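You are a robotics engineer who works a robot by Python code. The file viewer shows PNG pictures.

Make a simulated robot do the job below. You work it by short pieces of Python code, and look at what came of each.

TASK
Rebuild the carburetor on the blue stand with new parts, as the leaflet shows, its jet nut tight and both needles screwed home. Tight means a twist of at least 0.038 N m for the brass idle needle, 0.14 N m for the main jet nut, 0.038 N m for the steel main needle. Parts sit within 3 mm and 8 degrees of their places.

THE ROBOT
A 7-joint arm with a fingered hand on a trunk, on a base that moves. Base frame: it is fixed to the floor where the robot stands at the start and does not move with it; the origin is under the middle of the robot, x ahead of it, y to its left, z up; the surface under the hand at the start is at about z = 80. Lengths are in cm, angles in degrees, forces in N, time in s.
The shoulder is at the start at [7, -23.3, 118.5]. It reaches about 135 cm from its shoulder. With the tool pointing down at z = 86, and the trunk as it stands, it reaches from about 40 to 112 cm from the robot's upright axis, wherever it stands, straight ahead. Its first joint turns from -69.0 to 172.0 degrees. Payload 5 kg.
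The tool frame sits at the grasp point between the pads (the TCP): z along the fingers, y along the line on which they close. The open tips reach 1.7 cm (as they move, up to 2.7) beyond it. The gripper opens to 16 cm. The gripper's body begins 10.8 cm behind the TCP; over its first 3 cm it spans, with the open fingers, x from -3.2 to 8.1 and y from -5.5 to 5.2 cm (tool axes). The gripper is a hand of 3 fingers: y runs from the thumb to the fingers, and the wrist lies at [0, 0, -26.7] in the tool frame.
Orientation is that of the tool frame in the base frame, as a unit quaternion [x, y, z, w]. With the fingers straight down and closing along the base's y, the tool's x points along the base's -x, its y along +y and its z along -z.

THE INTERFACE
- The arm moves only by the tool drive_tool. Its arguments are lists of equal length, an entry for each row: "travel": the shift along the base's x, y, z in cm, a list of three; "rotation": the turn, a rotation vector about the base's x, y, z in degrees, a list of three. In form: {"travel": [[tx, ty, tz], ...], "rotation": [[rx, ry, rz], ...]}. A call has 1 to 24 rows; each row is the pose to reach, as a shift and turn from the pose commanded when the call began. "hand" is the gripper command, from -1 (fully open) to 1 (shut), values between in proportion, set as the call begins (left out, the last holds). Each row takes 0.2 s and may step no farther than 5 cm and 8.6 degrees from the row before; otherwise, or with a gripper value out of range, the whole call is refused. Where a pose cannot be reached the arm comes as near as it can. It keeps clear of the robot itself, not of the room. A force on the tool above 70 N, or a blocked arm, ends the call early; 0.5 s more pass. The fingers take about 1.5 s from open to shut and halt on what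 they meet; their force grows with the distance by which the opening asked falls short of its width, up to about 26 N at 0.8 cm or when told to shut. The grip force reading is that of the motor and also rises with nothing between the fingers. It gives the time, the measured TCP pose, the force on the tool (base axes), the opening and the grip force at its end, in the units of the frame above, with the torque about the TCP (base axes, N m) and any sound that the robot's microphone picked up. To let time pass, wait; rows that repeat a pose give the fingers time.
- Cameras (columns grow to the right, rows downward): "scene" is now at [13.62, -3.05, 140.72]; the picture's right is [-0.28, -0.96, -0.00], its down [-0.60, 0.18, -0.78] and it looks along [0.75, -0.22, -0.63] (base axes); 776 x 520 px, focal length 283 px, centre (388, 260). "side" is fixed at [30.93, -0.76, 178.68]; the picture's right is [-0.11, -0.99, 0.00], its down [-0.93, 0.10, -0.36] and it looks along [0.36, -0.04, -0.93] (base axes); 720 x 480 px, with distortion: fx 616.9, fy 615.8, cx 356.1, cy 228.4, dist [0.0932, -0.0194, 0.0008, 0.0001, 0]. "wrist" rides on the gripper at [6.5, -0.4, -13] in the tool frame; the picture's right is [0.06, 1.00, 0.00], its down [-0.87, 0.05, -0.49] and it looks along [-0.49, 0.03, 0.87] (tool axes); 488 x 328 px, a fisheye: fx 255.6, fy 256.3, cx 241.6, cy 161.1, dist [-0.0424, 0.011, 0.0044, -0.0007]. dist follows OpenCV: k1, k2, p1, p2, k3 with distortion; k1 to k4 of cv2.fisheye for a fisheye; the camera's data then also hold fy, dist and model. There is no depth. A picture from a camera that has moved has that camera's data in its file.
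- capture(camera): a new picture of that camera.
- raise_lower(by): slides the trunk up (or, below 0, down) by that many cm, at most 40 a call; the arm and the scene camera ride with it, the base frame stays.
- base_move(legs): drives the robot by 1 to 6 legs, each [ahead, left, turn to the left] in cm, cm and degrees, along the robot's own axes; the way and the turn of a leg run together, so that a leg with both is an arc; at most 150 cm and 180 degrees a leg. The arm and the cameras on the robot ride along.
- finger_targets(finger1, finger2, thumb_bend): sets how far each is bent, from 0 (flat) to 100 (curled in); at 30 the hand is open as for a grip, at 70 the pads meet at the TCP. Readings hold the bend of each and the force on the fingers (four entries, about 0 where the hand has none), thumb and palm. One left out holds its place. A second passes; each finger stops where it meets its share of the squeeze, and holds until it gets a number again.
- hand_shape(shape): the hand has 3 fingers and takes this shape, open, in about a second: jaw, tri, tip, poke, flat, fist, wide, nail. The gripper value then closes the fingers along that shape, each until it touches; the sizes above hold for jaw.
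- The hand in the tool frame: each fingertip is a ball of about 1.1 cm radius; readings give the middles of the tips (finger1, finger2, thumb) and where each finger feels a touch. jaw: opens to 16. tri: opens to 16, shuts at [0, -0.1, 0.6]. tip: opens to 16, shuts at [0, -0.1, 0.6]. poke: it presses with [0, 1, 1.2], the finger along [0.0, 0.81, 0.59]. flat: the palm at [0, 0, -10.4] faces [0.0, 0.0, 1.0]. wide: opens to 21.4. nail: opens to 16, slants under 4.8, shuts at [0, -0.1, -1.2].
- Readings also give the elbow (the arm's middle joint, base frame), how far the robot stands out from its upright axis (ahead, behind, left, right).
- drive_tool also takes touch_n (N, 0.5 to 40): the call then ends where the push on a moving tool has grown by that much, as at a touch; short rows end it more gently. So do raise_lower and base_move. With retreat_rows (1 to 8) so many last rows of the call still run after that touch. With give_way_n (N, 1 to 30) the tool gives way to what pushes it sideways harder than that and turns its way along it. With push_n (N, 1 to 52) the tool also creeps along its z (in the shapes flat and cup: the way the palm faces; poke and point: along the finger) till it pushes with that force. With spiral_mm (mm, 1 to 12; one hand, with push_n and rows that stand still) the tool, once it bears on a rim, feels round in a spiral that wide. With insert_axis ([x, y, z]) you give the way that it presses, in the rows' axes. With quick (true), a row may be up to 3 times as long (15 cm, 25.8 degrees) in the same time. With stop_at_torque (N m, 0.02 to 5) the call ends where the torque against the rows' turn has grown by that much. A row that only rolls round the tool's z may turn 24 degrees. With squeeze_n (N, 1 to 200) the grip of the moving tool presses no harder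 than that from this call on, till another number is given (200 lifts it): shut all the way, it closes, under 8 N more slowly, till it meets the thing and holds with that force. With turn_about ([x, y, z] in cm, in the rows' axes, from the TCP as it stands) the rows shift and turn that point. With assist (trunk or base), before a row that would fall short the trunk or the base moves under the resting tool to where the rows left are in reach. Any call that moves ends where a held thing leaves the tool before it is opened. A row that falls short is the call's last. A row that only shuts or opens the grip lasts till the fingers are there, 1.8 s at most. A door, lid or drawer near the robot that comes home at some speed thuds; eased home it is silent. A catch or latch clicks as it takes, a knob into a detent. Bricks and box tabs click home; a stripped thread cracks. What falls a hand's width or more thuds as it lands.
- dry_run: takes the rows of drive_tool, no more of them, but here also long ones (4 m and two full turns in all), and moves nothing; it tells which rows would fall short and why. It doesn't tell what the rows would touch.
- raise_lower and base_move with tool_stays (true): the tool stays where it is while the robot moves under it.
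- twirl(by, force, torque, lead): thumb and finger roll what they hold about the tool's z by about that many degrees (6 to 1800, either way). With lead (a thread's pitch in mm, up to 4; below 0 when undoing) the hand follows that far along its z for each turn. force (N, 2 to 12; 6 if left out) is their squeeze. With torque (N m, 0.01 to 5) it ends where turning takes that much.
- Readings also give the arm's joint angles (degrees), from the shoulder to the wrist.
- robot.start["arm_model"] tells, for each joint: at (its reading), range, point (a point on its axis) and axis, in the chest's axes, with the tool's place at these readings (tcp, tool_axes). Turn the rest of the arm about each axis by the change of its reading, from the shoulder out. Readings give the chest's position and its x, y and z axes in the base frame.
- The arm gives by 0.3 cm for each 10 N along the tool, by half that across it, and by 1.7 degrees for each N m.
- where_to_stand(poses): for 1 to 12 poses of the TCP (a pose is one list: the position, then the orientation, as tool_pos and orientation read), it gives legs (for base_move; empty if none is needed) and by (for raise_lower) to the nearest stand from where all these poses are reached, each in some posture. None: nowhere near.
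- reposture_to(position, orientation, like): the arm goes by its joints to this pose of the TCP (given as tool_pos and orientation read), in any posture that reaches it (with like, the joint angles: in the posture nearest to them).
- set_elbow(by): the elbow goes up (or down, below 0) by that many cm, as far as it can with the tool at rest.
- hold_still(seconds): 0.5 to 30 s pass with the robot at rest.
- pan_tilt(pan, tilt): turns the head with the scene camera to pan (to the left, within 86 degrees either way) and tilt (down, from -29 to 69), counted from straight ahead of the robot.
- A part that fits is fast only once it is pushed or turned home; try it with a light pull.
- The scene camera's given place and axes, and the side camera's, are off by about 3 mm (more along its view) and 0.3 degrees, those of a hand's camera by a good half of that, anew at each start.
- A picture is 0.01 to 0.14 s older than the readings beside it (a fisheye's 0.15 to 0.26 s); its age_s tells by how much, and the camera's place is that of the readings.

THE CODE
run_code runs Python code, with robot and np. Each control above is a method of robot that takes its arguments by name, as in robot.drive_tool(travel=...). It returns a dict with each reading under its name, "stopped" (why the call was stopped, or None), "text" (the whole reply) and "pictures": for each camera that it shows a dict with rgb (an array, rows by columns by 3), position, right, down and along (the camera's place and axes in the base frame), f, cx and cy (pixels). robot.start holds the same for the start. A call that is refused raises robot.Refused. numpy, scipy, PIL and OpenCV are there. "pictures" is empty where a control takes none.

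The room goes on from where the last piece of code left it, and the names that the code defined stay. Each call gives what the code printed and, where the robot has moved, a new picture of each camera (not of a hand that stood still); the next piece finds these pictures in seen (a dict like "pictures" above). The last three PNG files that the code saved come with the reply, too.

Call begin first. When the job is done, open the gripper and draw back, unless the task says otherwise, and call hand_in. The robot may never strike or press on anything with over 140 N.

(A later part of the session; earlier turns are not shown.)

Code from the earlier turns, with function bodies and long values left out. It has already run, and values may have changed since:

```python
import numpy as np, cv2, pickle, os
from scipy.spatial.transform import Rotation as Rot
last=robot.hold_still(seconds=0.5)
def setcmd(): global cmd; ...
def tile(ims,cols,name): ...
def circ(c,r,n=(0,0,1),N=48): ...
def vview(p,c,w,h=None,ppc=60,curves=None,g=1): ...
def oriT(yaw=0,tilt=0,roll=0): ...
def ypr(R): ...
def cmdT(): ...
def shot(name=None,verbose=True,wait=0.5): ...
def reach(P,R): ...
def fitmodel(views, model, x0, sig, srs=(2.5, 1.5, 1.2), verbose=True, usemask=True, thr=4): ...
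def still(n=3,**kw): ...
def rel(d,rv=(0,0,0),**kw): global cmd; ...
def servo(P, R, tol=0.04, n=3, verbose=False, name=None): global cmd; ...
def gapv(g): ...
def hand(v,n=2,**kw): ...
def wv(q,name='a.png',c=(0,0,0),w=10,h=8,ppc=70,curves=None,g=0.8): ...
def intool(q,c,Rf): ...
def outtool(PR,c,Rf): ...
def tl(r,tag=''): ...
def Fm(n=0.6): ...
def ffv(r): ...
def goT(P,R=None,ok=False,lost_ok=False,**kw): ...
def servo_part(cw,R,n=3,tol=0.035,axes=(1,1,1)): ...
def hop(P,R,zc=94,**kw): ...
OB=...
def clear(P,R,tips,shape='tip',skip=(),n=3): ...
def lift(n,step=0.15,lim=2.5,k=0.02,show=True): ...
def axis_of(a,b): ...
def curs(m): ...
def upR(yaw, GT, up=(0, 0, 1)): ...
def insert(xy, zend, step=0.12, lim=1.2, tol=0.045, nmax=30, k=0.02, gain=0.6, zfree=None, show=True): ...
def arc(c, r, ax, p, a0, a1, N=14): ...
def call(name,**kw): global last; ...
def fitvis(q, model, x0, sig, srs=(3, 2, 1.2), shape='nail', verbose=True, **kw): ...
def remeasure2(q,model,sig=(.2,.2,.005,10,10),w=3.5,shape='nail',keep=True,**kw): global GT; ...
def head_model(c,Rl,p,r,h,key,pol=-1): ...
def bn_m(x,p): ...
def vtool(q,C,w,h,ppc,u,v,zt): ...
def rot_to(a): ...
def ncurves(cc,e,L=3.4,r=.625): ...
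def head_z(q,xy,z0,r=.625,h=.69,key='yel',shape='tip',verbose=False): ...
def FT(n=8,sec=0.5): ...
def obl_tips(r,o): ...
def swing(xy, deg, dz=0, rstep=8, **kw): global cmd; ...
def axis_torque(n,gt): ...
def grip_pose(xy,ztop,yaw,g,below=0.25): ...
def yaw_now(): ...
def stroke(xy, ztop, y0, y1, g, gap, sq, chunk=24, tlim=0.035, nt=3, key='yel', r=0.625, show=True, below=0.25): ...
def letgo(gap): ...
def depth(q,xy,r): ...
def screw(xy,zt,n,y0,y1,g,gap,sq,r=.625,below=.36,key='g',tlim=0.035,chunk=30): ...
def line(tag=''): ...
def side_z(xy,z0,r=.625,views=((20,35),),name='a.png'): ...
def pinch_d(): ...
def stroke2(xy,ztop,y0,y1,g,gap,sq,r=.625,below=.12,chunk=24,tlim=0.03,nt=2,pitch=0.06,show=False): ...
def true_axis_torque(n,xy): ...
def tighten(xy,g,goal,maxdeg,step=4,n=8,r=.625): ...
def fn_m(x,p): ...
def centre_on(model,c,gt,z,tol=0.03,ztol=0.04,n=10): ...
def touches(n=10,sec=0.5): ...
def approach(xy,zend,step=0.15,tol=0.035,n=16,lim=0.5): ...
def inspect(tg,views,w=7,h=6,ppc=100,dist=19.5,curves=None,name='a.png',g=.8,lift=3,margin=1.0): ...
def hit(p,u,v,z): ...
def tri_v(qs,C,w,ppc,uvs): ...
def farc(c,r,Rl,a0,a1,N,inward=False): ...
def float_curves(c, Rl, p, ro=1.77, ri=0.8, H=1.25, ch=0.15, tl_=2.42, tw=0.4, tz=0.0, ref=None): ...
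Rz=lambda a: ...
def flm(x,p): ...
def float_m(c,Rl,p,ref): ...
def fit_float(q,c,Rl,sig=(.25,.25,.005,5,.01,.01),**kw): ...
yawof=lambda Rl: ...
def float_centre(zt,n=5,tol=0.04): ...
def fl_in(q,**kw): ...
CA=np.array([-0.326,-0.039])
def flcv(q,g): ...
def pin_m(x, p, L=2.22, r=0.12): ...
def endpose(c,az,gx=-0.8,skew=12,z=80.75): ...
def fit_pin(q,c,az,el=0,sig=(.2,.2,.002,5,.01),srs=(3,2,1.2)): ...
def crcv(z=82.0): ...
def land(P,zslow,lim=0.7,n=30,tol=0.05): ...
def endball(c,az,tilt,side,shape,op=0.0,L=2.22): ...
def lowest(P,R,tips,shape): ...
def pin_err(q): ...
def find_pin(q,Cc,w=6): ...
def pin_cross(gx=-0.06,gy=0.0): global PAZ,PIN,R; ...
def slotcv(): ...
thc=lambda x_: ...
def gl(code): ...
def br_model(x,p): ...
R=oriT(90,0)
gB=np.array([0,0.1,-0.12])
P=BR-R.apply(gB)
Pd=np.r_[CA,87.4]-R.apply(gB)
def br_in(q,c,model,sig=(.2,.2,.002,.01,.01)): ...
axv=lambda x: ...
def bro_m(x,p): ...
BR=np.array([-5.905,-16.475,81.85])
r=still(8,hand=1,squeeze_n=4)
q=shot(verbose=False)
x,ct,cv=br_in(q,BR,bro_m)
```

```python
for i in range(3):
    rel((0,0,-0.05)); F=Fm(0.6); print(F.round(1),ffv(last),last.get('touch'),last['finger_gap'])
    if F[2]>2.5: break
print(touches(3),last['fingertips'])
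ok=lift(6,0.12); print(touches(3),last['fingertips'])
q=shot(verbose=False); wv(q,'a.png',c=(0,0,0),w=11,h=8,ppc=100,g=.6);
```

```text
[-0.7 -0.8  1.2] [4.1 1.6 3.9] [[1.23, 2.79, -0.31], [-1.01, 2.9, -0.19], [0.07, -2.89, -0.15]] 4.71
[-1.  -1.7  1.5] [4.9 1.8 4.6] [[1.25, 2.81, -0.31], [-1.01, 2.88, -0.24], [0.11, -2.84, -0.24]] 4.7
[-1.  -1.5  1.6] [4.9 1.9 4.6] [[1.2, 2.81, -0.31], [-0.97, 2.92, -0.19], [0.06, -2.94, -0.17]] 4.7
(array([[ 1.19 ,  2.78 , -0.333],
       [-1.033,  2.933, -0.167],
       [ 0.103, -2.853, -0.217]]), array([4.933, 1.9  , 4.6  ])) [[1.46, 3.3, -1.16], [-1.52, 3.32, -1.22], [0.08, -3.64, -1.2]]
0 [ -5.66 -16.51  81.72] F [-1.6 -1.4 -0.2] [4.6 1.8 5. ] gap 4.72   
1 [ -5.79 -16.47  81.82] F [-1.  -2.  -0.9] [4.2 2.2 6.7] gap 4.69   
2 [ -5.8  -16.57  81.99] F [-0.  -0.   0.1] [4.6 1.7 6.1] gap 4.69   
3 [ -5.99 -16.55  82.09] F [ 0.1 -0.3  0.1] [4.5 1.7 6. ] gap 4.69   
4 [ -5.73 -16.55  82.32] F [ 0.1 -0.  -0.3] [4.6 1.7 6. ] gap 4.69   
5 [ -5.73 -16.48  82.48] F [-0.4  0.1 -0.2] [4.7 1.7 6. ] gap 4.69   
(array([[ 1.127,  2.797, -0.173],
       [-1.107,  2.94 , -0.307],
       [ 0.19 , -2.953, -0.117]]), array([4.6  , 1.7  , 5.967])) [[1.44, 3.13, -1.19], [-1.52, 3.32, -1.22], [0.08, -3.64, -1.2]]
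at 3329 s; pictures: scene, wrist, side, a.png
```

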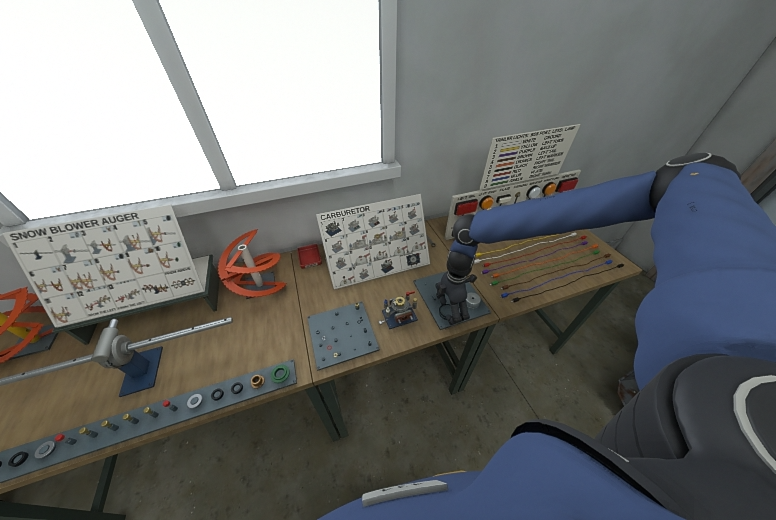

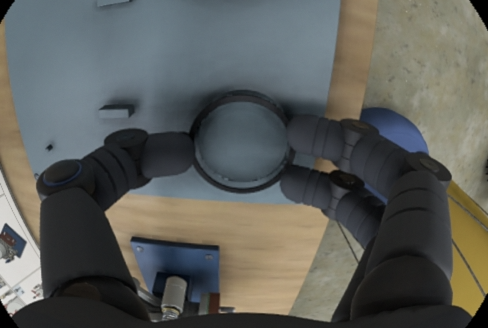

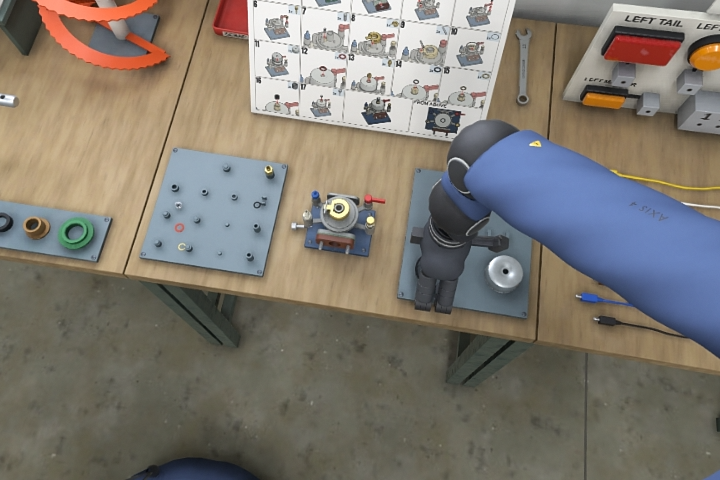

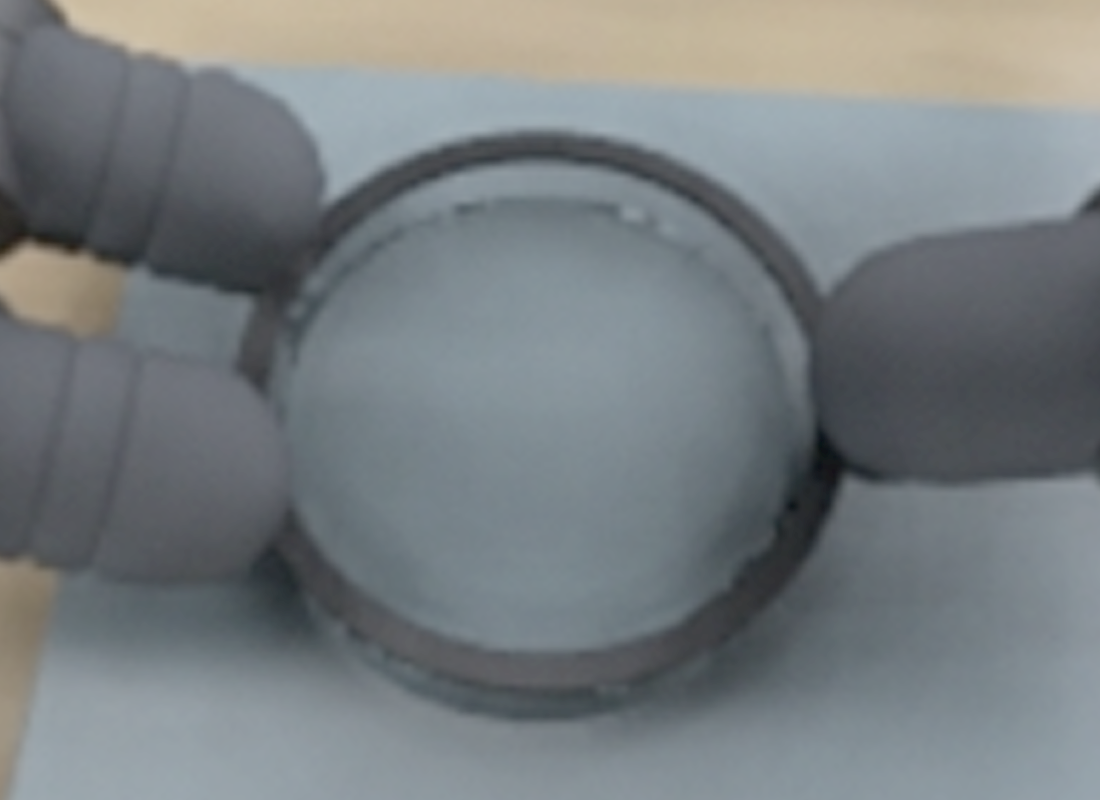

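```python
RI_B=2.68
def brf_m(x,p,ri=None):
    ri=RI_B if ri is None else ri; a=axv(x); c=np.array(x[:3]); h=0.04
    return [arc(c+a*h,3.045,a,p,95,265,44)+(1,'g'),arc(c-a*h,3.045,a,p,-85,85,44)+(1,'g'),arc(c-a*h,ri,a,p,95,265,44)+(-1,'g'),arc(c+a*h,ri,a,p,-85,85,44)+(-1,'g')]
rel((0,0,0.6)); rel((0,0,0.6))
GT=(np.array([-0.02,0.1,-0.17]),Rot.from_euler('x',180,degrees=True))
for k in range(2):
    q=shot(verbose=False,wait=2.0 if k else 0.5); c,Rl=outtool(q['true'],*GT)
    x,m=fitvis(q,lambda x,p:brf_m(x,p,x[5]),[*c,0,0,2.68],(.2,.2,.1,4,4,.1)); print(intool(q,x[:3],axis_of(x[3],x[4]))[0]); tl(last)
wv(q,'a.png',c=(0,0,0),w=11,h=8,ppc=100,g=.6,curves=curs(m(x,q)));
```

```text
fit [ -5.937 -16.51   83.772   0.838   1.328   2.693] n 140 med 0.12
[-0.033  0.074 -0.217]
 t 3330.9 z 83.69 gap 4.69 gf 4.2 ff [4.7, 1.7, 5.9] touch [[1.1, 2.83, -0.24], [-1.12, 2.94, -0.22], [0.25, -3.0, -0.1]] 
  fit [ -5.936 -16.515  83.781   0.912   1.354   2.692] n 143 med 0.12
[-0.032  0.073 -0.216]
 t 3332.9 z 83.69 gap 4.69 gf 4.0 ff [4.6, 1.7, 6.0] touch [[1.04, 2.74, -0.19], [-1.07, 2.84, -0.31], [0.17, -3.1, -0.05]]
at 3333 s; pictures: scene, wrist, side, a.png
```

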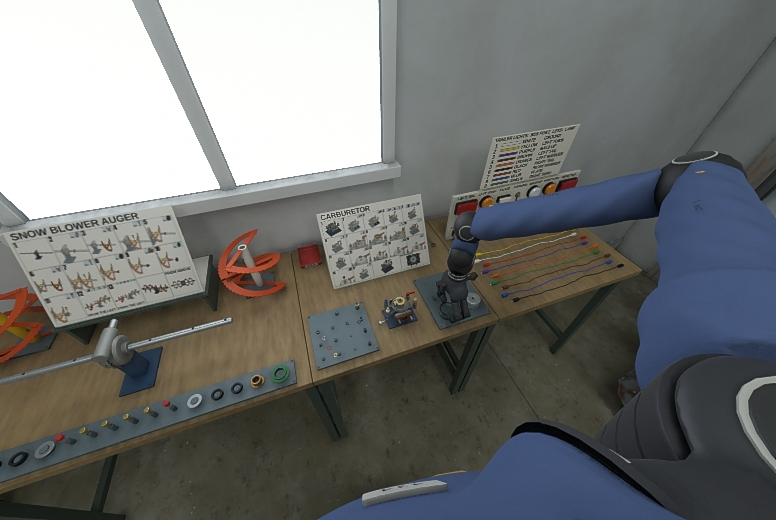

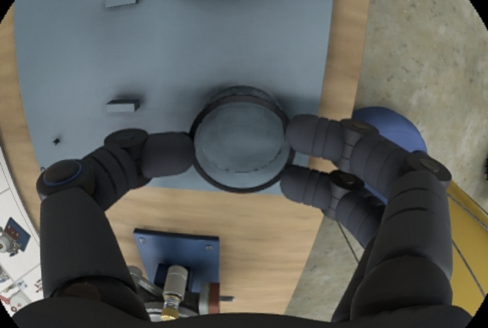

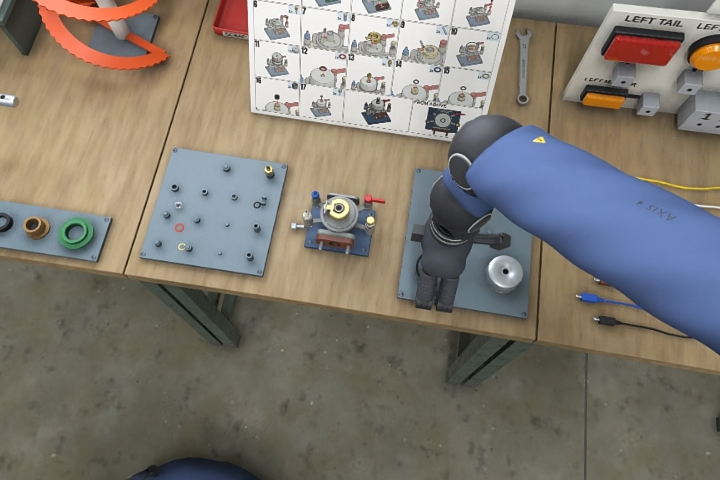

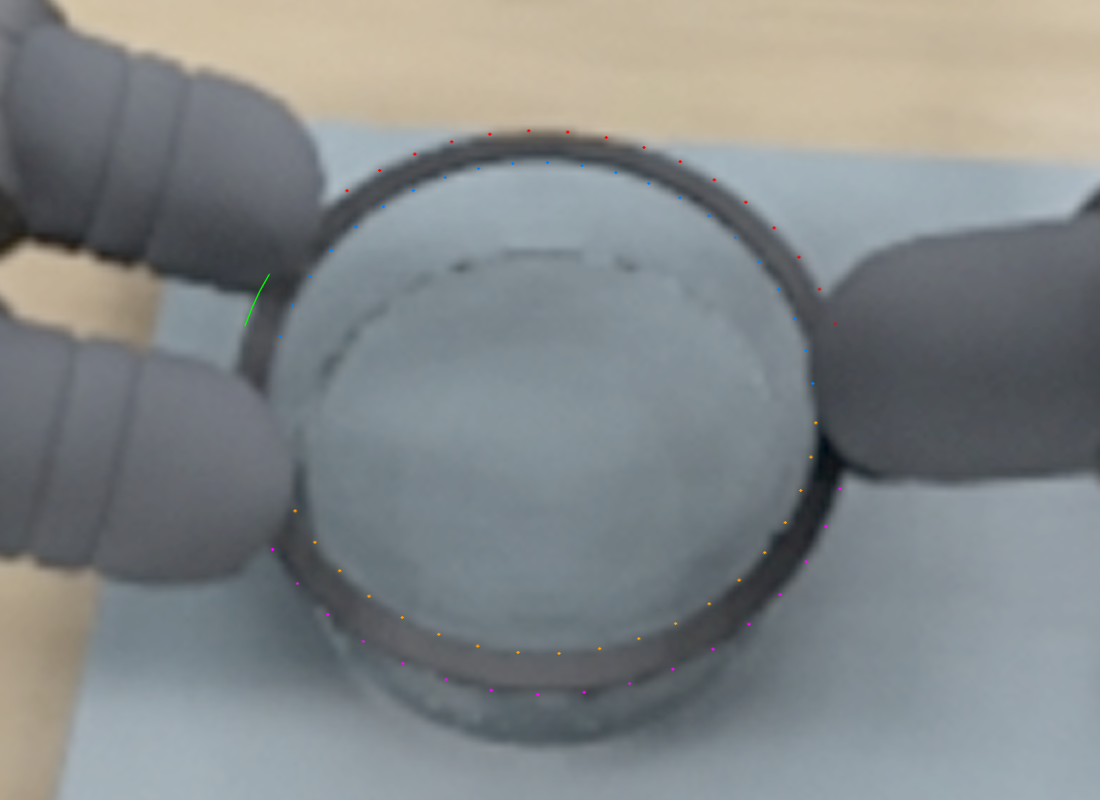

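```python
RI_B=2.69; GT=intool(q,x[:3],axis_of(x[3],x[4])); OB['bring']=(-5.85,-16.5,2.9,82.05)
R=upR(90,GT); cw=np.r_[CA,90.3]; P=cw-R.apply(GT[0])
goT(np.r_[cmdT()[0][:2],90.8],step=1.0); goT(np.r_[P[:2],90.8],R,step=1.5); tl(last)
q=servo_part(np.r_[CA,90.0],R,n=3)
x,m=remeasure2(q,brf_m,sig=(.1,.1,.05,2,2),keep=False)
q,s,hs=insert(CA,87.75,step=0.22,lim=0.8); print(s)
x,m=remeasure2(q,brf_m,sig=(.1,.1,.05,2,2),keep=False)
wv(q,'a.png',c=(0,0,0),w=11,h=8,ppc=110,g=.6,curves=curs(m(x,q))+[circ([*CA,87.4],2.56,N=96)]);
```

```text
t 3337.9 z 90.68 gap 4.69 gf 4.0 ff [4.9, 1.5, 6.0] touch [[1.08, 2.79, -0.31], [-1.15, 2.94, -0.39], [0.19, -2.98, -0.18]] 
  part [-0.136 -0.162 89.911] n 29
  part [-0.258 -0.06  89.948] n 32
  part [-0.358  0.036 90.018] n 29
  part [-0.444 -0.014 89.956] n 28
  fit [-0.443 -0.015 89.964  0.054 -0.312] n 138 med 0.17
  in tool [-0.031  0.072 -0.224] [ 0.009 -0.022 -1.   ]
0 e [0.02 0.03] z 90.02 F [-0.1 -0.1 -0.2] [5.1 1.5 6. ]   
1 e [-0.04  0.01] z 89.78 F [ 0.3  0.4 -0.3] [5.  1.5 6.1]   
2 e [0.01 0.04] z 89.52 F [ 0.  -0.5 -0. ] [5.1 1.4 6.1]   
3 e [ 0.03 -0.03] z 89.37 F [ 0.2  0.  -0.1] [5.  1.5 6.1]   
4 e [-0.01 -0.04] z 89.06 F [-0.1 -0.  -0.1] [4.9 1.4 6.1]   
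5 e [ 0.03 -0.04] z 88.89 F [ 0.4  0.1 -0.3] [5.  1.6 6.1]   
6 e [-0.05 -0.06] z 88.63 F [0.3 0.2 0.1] [4.9 1.5 6.1]   
7 e [0.02 0.06] z 88.5 F [0.1 0.1 0.2] [5.  1.5 6.2]   
8 e [-0.01 -0.01] z 88.16 F [-0.2  0.2 -0.2] [5.  1.5 6.1]   
9 e [-0.01  0.01] z 88.01 F [-0.2  0.  -0.1] [4.9 1.5 6.1]   
10 e [ 0.01 -0.07] z 87.77 F [ 0.2 -0.6  0.2] [4.9 1.6 6. ]   
end
  fit [-0.326 -0.087 87.756 -0.594 -1.33 ] n 125 med 0.26
  in tool [-0.058  0.085 -0.203] [-0.    -0.004 -1.   ]
at 3356 s; pictures: scene, wrist, side, a.png
```

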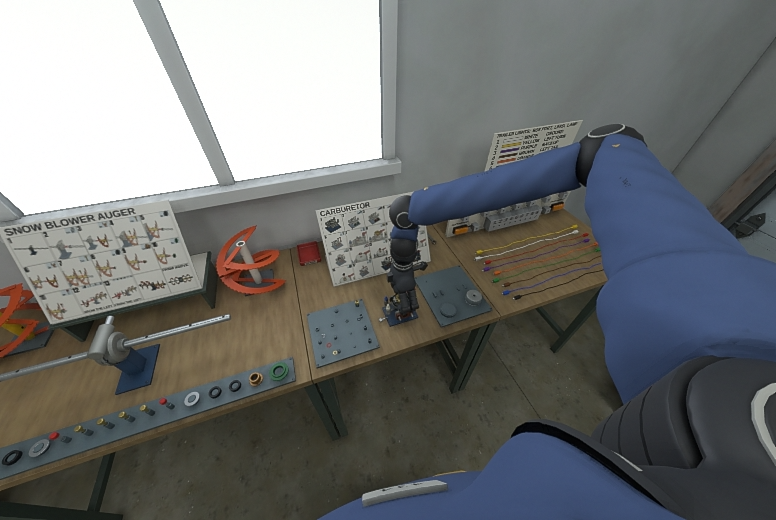

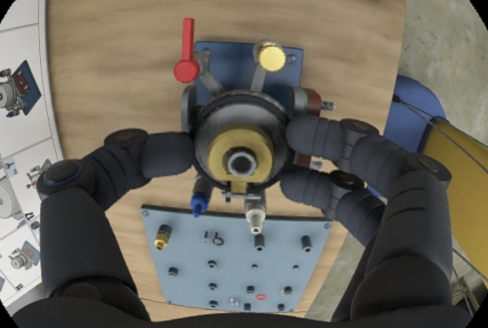

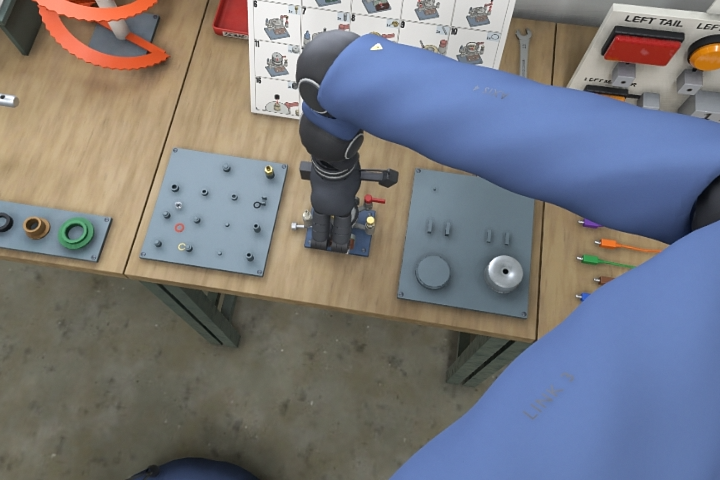

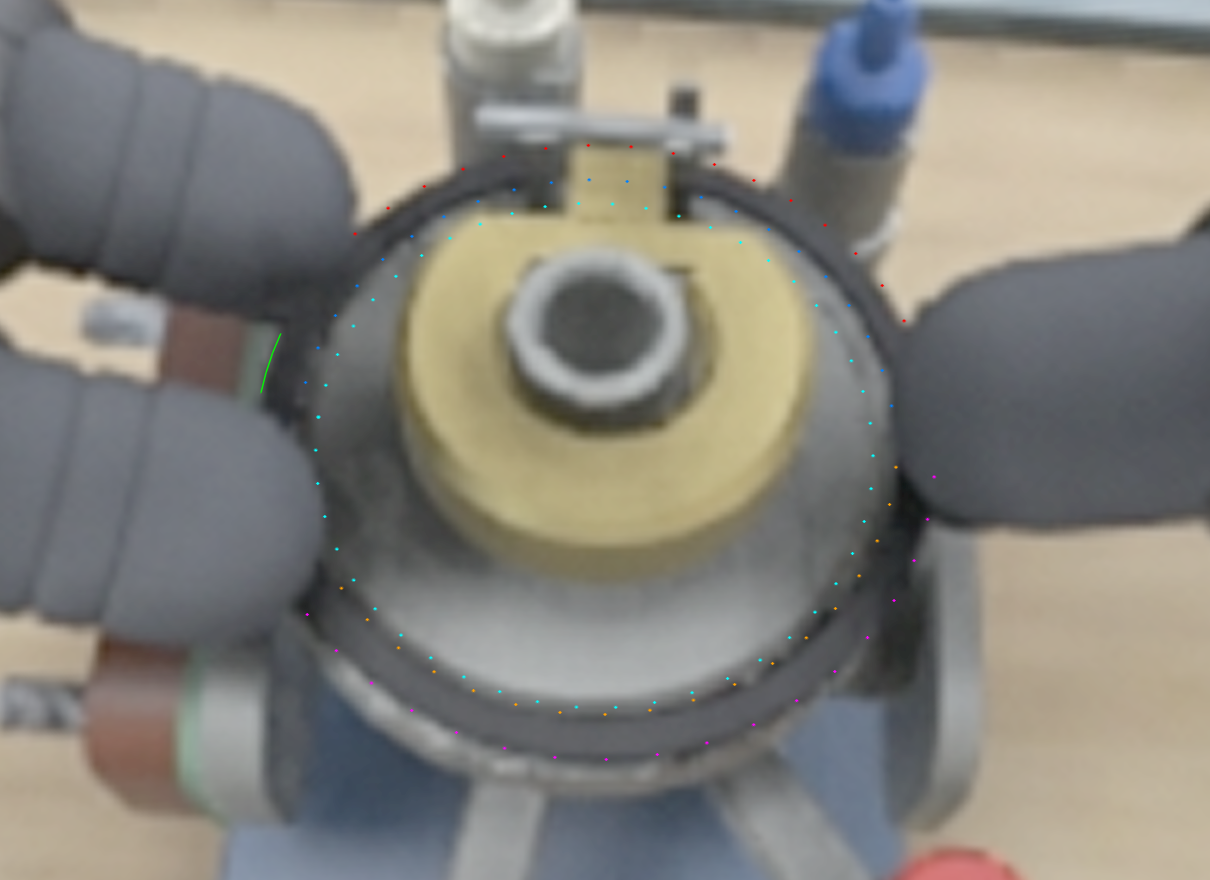

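```python
q,s,hs=insert(CA,87.0,step=0.07,lim=1.0,tol=0.035); print(s); tl(last)
x,m=remeasure2(q,brf_m,sig=(.1,.1,.05,2,2),keep=False)
wv(q,'a.png',c=(0,0,0),w=11,h=8,ppc=110,g=.6,curves=[circ([*CA,87.4],2.56,N=96)]);
```

```text
0 e [-0.    0.03] z 87.76 F [ 0.3 -0.   0.1] [5.  1.6 6.1]   
1 e [0.03 0.05] z 87.69 F [-0.  -0.3  0. ] [5.  1.5 6.2]   
2 e [ 0.04 -0.01] z 87.63 F [-0.   0.1  0.1] [5.  1.5 6. ]   
3 e [-0.05 -0.04] z 87.59 F [ 0.2 -0.  -0.1] [5.  1.5 6.2]   
4 e [-0.02  0.  ] z 87.52 F [-1.5 -2.6  0.6] [5.8 1.6 5.7]   
5 e [-0.03  0.  ] z 87.43 F [-0.1 -1.   0.4] [5.6 1.4 5.6]   
6 e [-0.07 -0.  ] z 87.39 F [ 0.7 -0.8  1.7] [5.5 1.4 7.1]   
force
 t 3364.0 z 87.17 gap 4.69 gf 4.1 ff [5.5, 1.4, 7.1] touch [[1.17, 2.77, -0.35], [-1.06, 2.84, -0.26], [0.13, -3.02, -0.11]] 
  fit [-0.367 -0.015 87.376  0.187 -0.596] n 132 med 0.23
  in tool [-0.056  0.045 -0.201] [ 0.013 -0.017 -1.   ]
at 3364 s; pictures: scene, wrist, side, a.png
```

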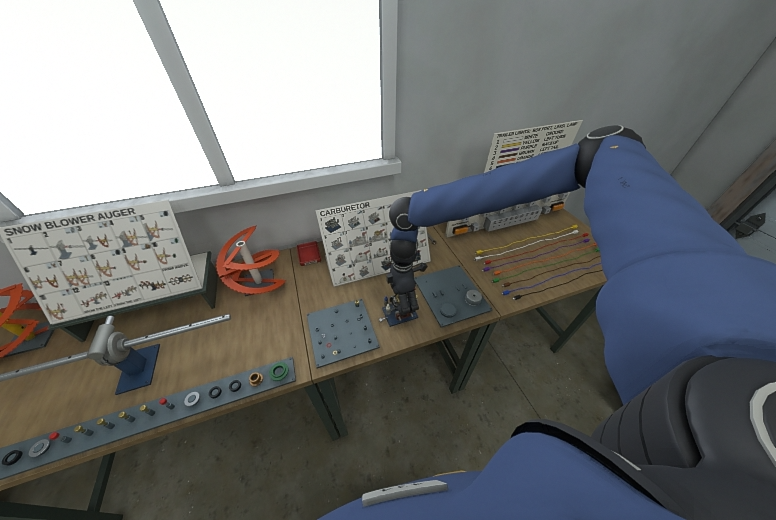

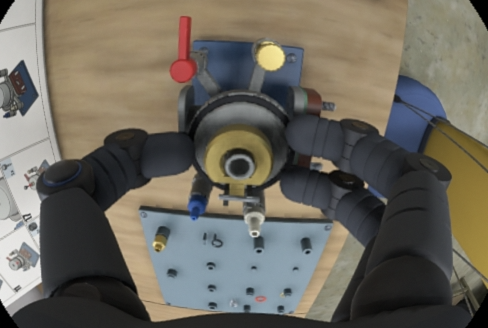

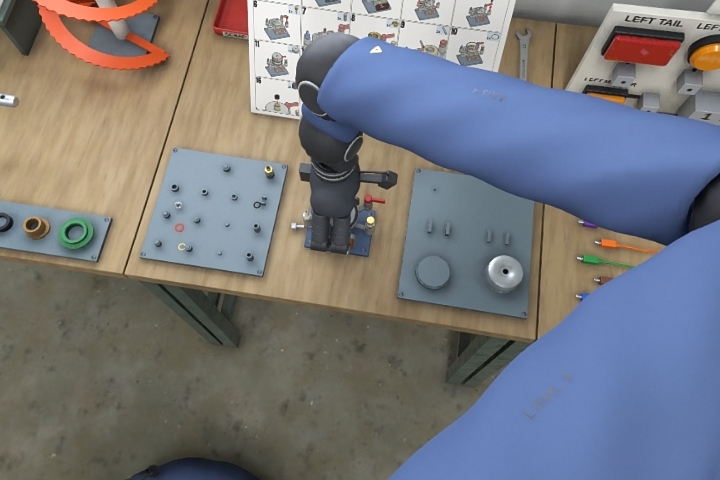

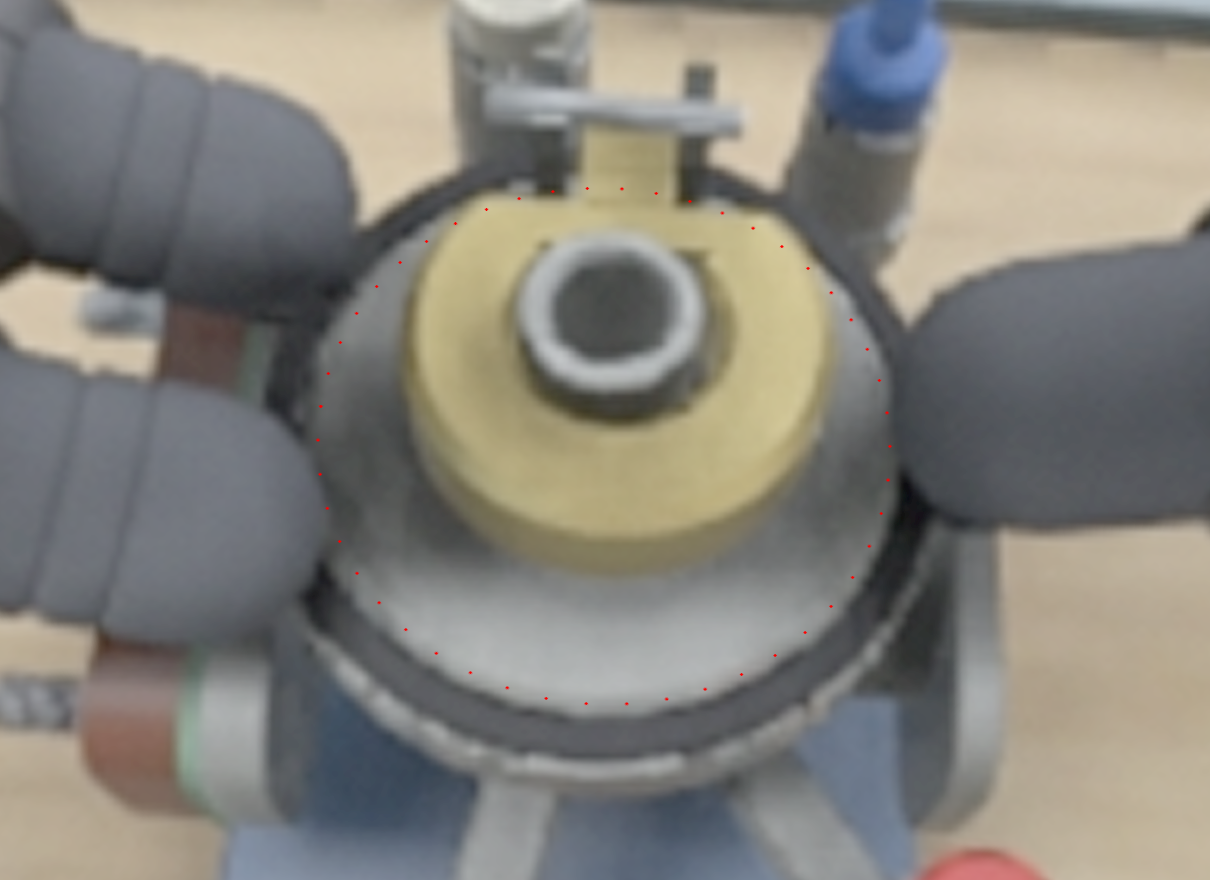

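```python
r=still(2,squeeze_n=2,hand=1); r=letgo(5.5); tl(r); print(r['fingertips'])
for i in range(4): r=rel((0,0,0.3 if i<2 else 0.8)); tl(r)
rel((0,0,2.5)); hand(gapv(4.5),4)
OB['rim']=(CA[0],CA[1],3.12,87.4); OB['plate']=(CA[0],CA[1],2.63,87.55)
tg=np.r_[CA,87.4]; qs_=inspect(tg,[(90,-24),(90,35),(-80,32)],w=8,h=8,ppc=66,dist=18)
tile([vview(q,tg,8,8,66,None,g=.7) for q in qs_],3,'b.png')
x,m=fitvis(qs_[0],brf_m,[*CA,87.3,0,0],(.1,.1,.1,1,1))
```

```text
t 3366.6 z 87.1 gap 5.49 gf 0.0 ff [0.1, 0.0, 0.2] touch None 
[[1.56, 3.82, -0.65], [-1.45, 3.79, -0.61], [-0.01, -3.88, -0.8]]
 t 3367.3 z 87.36 gap 5.49 gf 0.0 ff [0.1, 0.1, 0.0] touch None 
 t 3367.7 z 87.79 gap 5.49 gf 0.1 ff [0.1, 0.0, 0.1] touch None 
 t 3368.5 z 88.45 gap 5.49 gf 0.0 ff [0.1, 0.0, 0.0] touch None 
 t 3369.1 z 89.27 gap 5.5 gf 0.0 ff [0.0, 0.1, 0.0] touch None 
  fit [-0.378 -0.028 87.26   0.159  0.837] n 166 med 0.2
at 3387 s; pictures: scene, wrist, side, a.png, b.png
```

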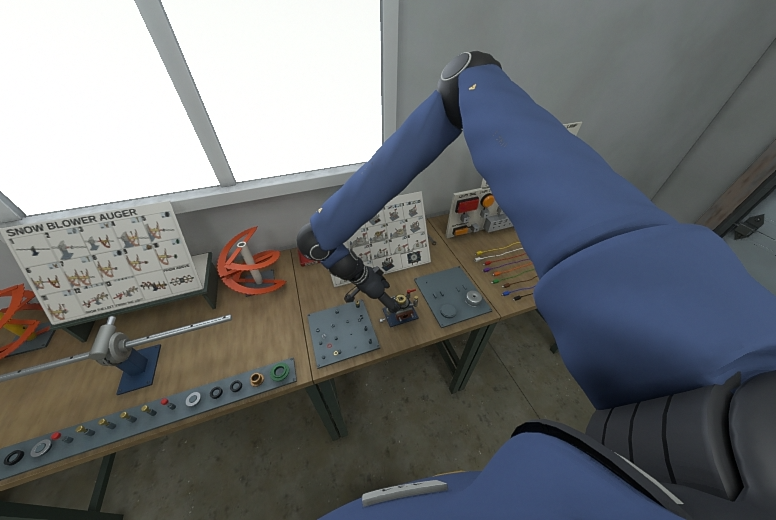

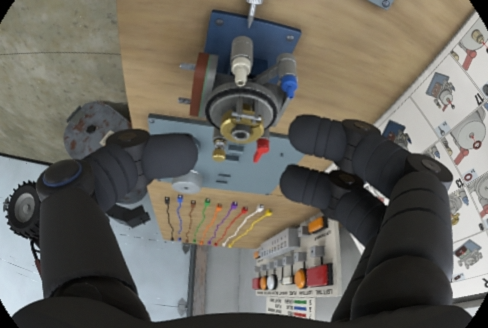

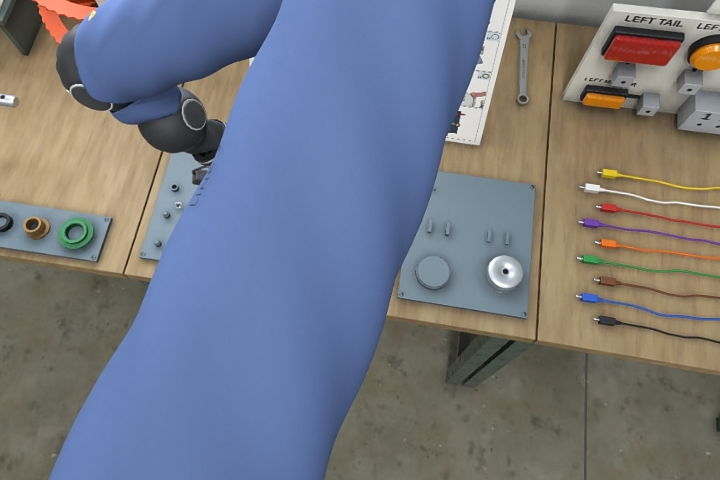

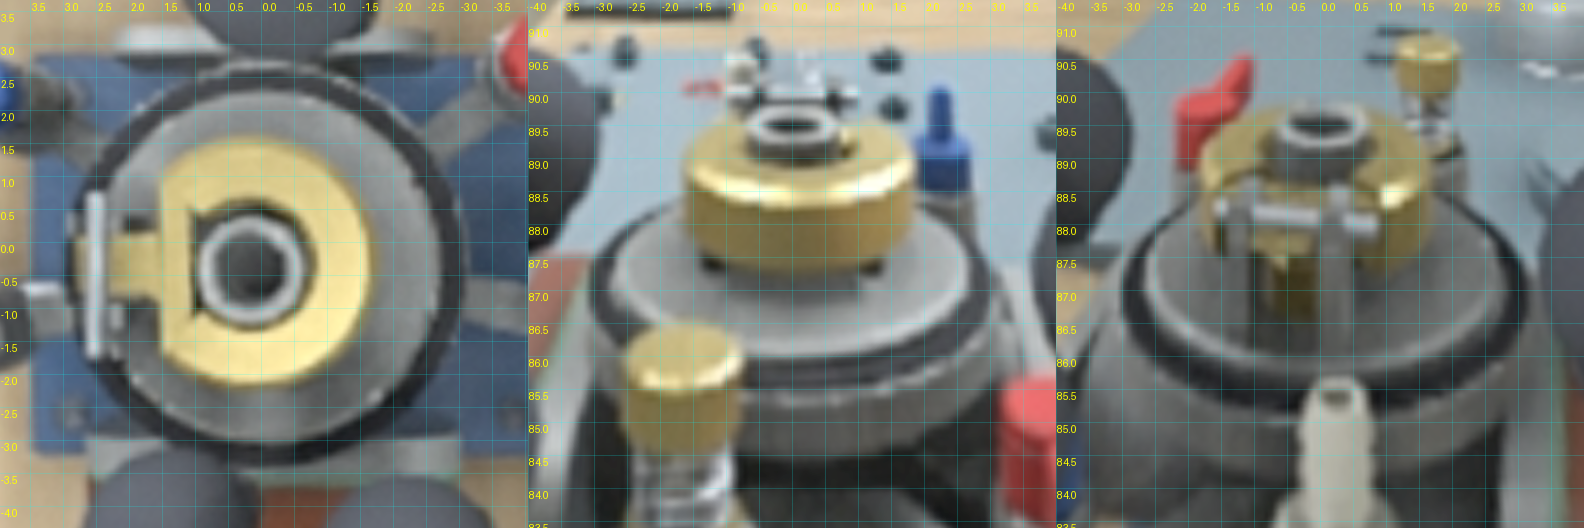

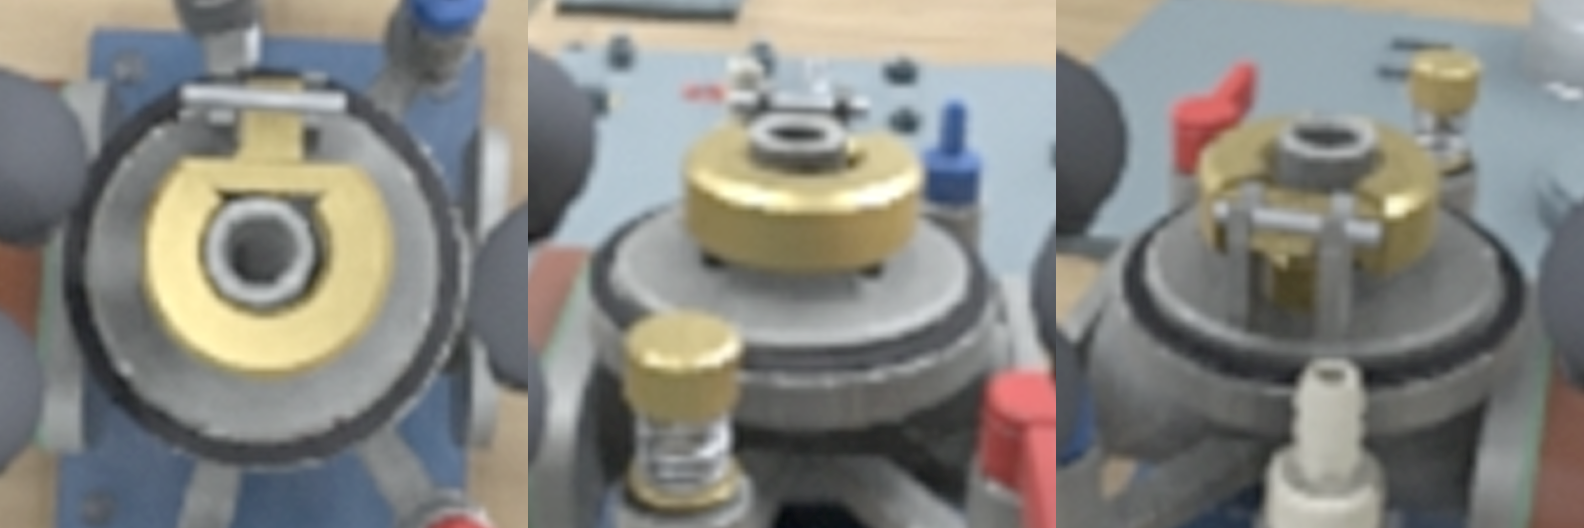

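```python
goT(cmdT()[0]+[0,0,2]); goT(cmdT()[0],oriT(0,0)); BWc=np.array([-4.5,-28.3,82.3])
qs_w=inspect(BWc,[(0,35),(180,20),(180,-22)],w=8,h=8,ppc=66,dist=18.5)
tile([vview(q,BWc,8,8,66,None,g=1) for q in qs_w],3,'b.png')
print([(q_['position'].round(1),q_['nf']) for q_ in qs_w])
```

```text
t 3399.0 pos [ -3.   -28.39  87.19] F [-0.4 -0.8  0.5] T [ 0.03 -0.   -0.01] gap 4.38 gf 0.1 ff [0.1, 0.0, 0.1, 0.0, 0.0, 0.1] stop None {'out of reach, approached as far as the arm can': 'row 17 (row 17: joint 5, 7 at its end (1 is at the shoulder); short by 0.2 cm and 5.0 degrees)'}
Traceback (most recent call last):
  File "code238", line 2, in <module>
    qs_w=inspect(BWc,[(0,35),(180,20),(180,-22)],w=8,h=8,ppc=66,dist=18.5)
  File "code175", line 17, in inspect
    goT(np.r_[p0[:2],zs]); goT(np.r_[P[:2],zs],R); goT(P,R); q=shot(verbose=False); qs.append(q)
                           ~~~^^^^^^^^^^^^^^^^^^^
  File "code63", line 5, in goT
    if short(r): setcmd(); raise Stop('out of reach')
                           ^^^^^^^^^^^^^^^^^^^^^^^^^^
Stop: out of reach
at 3399 s; pictures: scene, wrist, side
```

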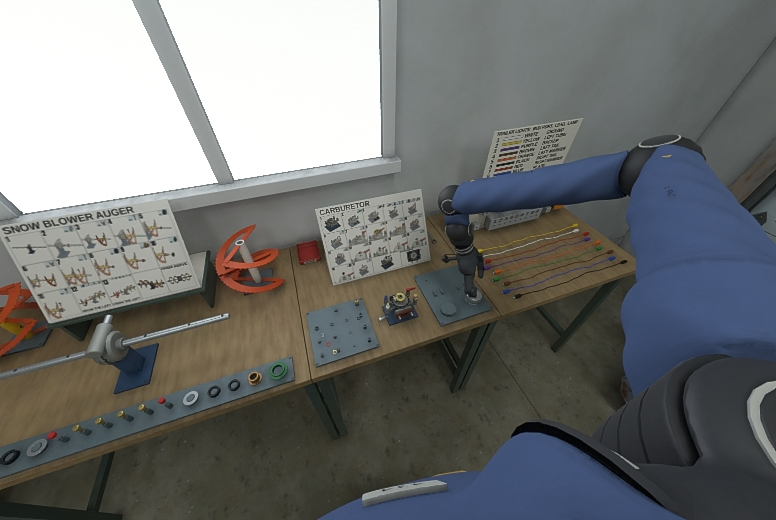

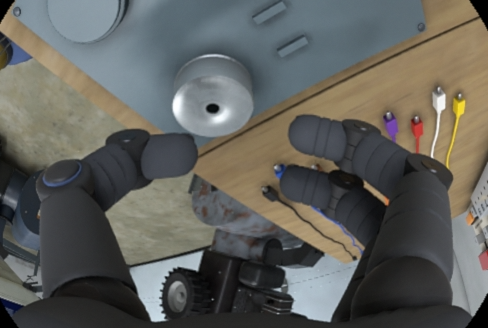

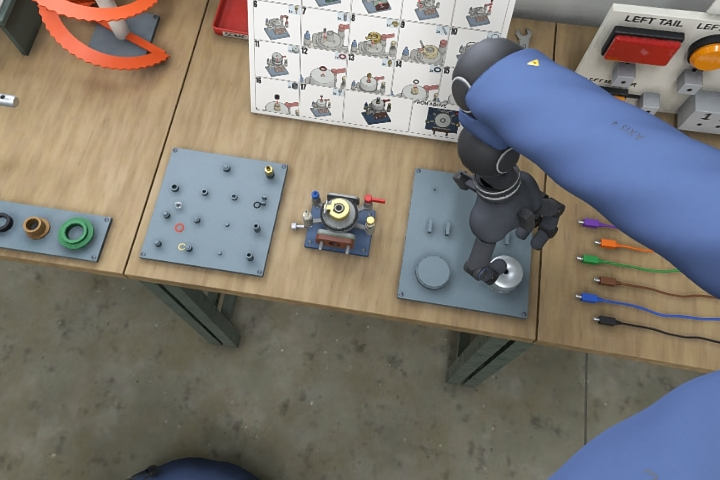

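```python
print(ypr(cmdT()[1]),last['joint angles'])
def yw(Rr):
    y_=Rr.apply([0,1,0]); a=np.degrees(np.arctan2(y_[1],y_[0]))-90; return (a+135)%360-135
_goT=goT if '_goT' not in globals() else _goT
def goT(P,R=None,**kw):
    if R is not None:
        p0_,r0_=cmdT(); a0,a1=yw(r0_),yw(R)
        if abs(a1-a0)>150: _goT((p0_+np.array(P,float))/2,oriT((a0+a1)/2,0),**kw)
    return _goT(P,R,**kw)
_goT(cmdT()[0]+[0,0,1],oriT(-60,0)); goT(cmdT()[0],oriT(20,0))
qs_w=inspect(BWc,[(0,35),(170,20),(170,-22)],w=8,h=8,ppc=66,dist=18.5)
tile([vview(q,BWc,8,8,66,None,g=1) for q in qs_w],3,'b.png')
print([(q_['position'].round(1),q_['nf']) for q_ in qs_w])
```

```text
[-130.56   22.13    6.09] [86.6, 54.8, -115.1, 96.2, -84.0, -14.1, 173.7]
[(array([-21. , -28.5,  90.3]), 8), (array([  9.3, -30.4,  94.2]), 1), (array([ -2.1, -28.4, 100.6]), 10)]
at 3421 s; pictures: scene, wrist, side, a.png, b.png
```

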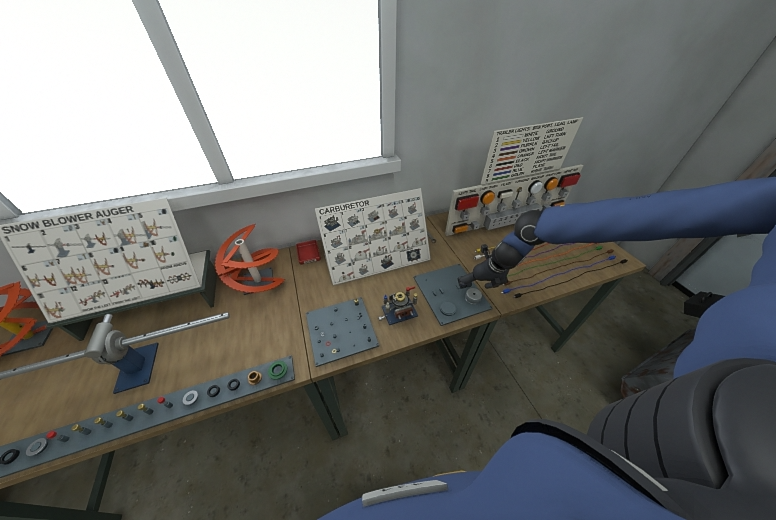

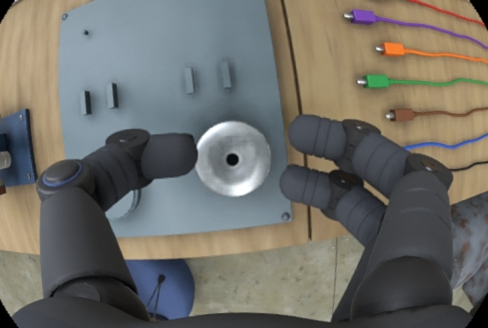

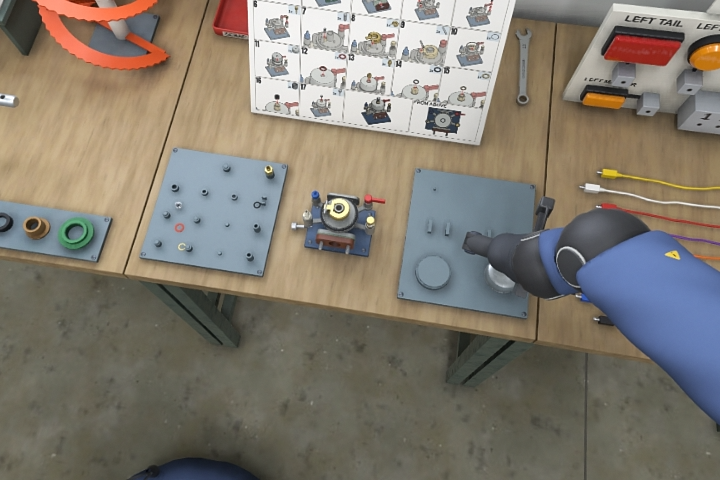

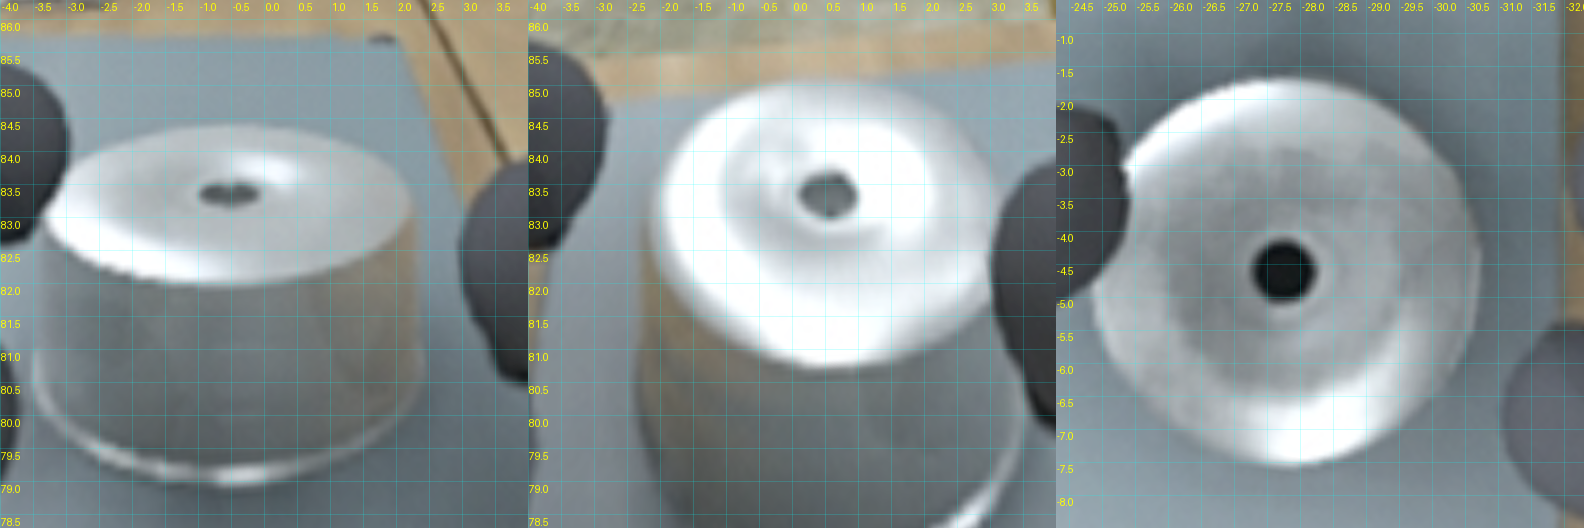

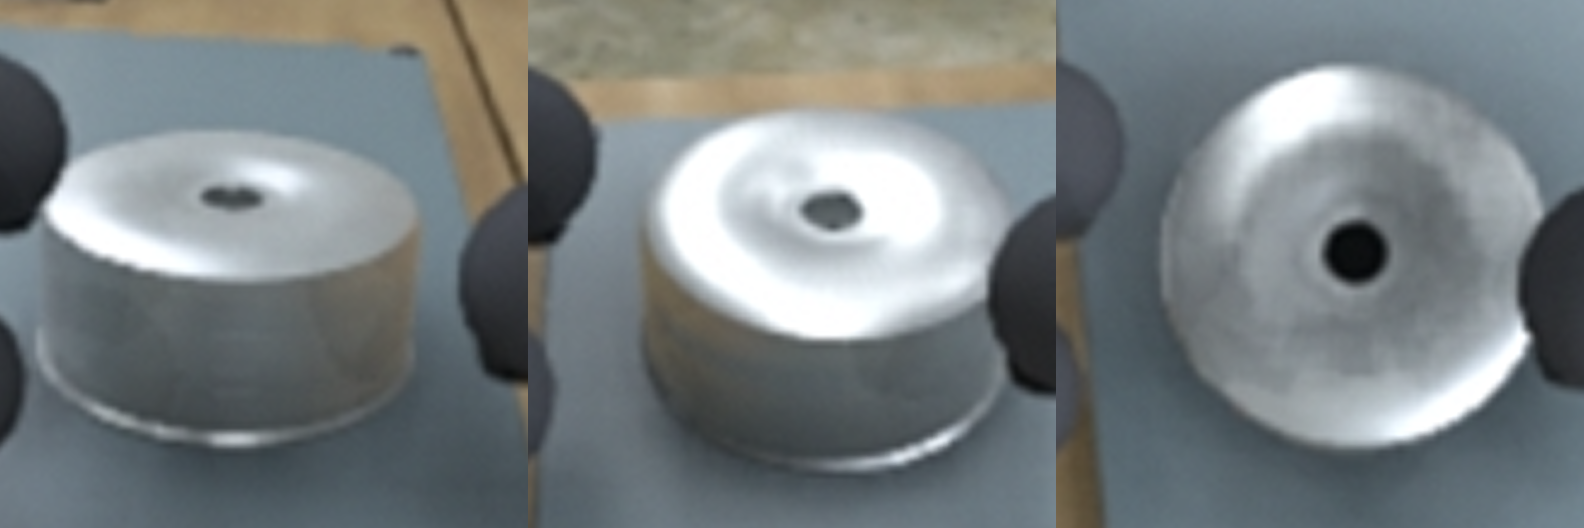

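```python
def bowl_c(c,a,p,rh=.46,rt=2.78,dt=.12,rf=2.95,H=2.53,rw=2.8):
    v=p['position']-c; el=np.degrees(np.arcsin(v@a/np.linalg.norm(v))); out=[arc(c,rh,a,p,0,345,24)+(1,'g')]
    if el>72: return out+[arc(c-a*dt,rt,a,p,0,355,60)+(-1,'g')]
    return out+[arc(c-a*dt,rt,a,p,115,245,30)+(0,'g'),arc(c-a*dt,rt,a,p,-60,60,30)+(-1,'g'),arc(c-a*(H-.03),rf,a,p,-60,60,30)+(0,'g')]
UP=np.array([0,0,1.])
bm=lambda x,p:bowl_c(np.array(x[:3]),UP,p,x[3],x[4],x[5],x[6],x[2]-80.82)
for qq in([qs_w[0]],[qs_w[2]],[qs_w[0],qs_w[2]]):
    xw=fitmodel(qq,bm,[-4.55,-27.75,83.35,.46,2.78,.12,2.95],[.2,.2,.1 if len(qq)>1 else .02,.1,.1,.1,.1],srs=(4,3,2,1.2))
tile([vview(q,BWc,8,8,66,curs(bm(xw,q)),g=1) for q in qs_w],3,'b.png')
BW=xw[:3].copy(); OB['bowl']=(BW[0],BW[1],2.97,83.4)
goT(np.r_[BW[:2],95],oriT(90,0)); call('hand_shape',shape='tip'); setcmd(); hand(gapv(6.3),6,squeeze_n=6); print(last['fingertips'],last['finger_gap'])
R=oriT(90,0); gW=np.array([0,0.1,-0.23]); P=BW-R.apply(gW)
print(clear(P,R,last['fingertips'],'tip',skip=('bowl',)),reach(P,R)); print(clear(np.r_[CA,89.84]-R.apply(gW),R,last['fingertips'],'tip'))
```

```text
fit [ -4.258 -27.749  83.264   0.454   2.784  -0.025   2.951] n 113 med 0.14
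  fit [ -4.473 -27.789  83.35    0.449   2.76    0.123   2.95 ] n 75 med 0.17
  fit [ -4.462 -27.776  83.352   0.448   2.743  -0.022   2.774] n 189 med 0.18
[[1.51, 4.07, 0.59], [-1.53, 4.2, 0.63], [-0.02, -4.47, 0.51]] 6.36
[(0.33, 'rail30', 'th'), (0.94, 'rail31', 'th'), (1.55, 'rail32', 'th')] (array([ 71.,  69., -97.,  99., -67., -10., -62.]), np.True_, np.float64(16.9))
[(1.0, 'rim', 'f1'), (1.2, 'spacer3', 'f2'), (1.2, 'spacer4', 'f2')]
at 3429 s; pictures: scene, wrist, side, b.png
```

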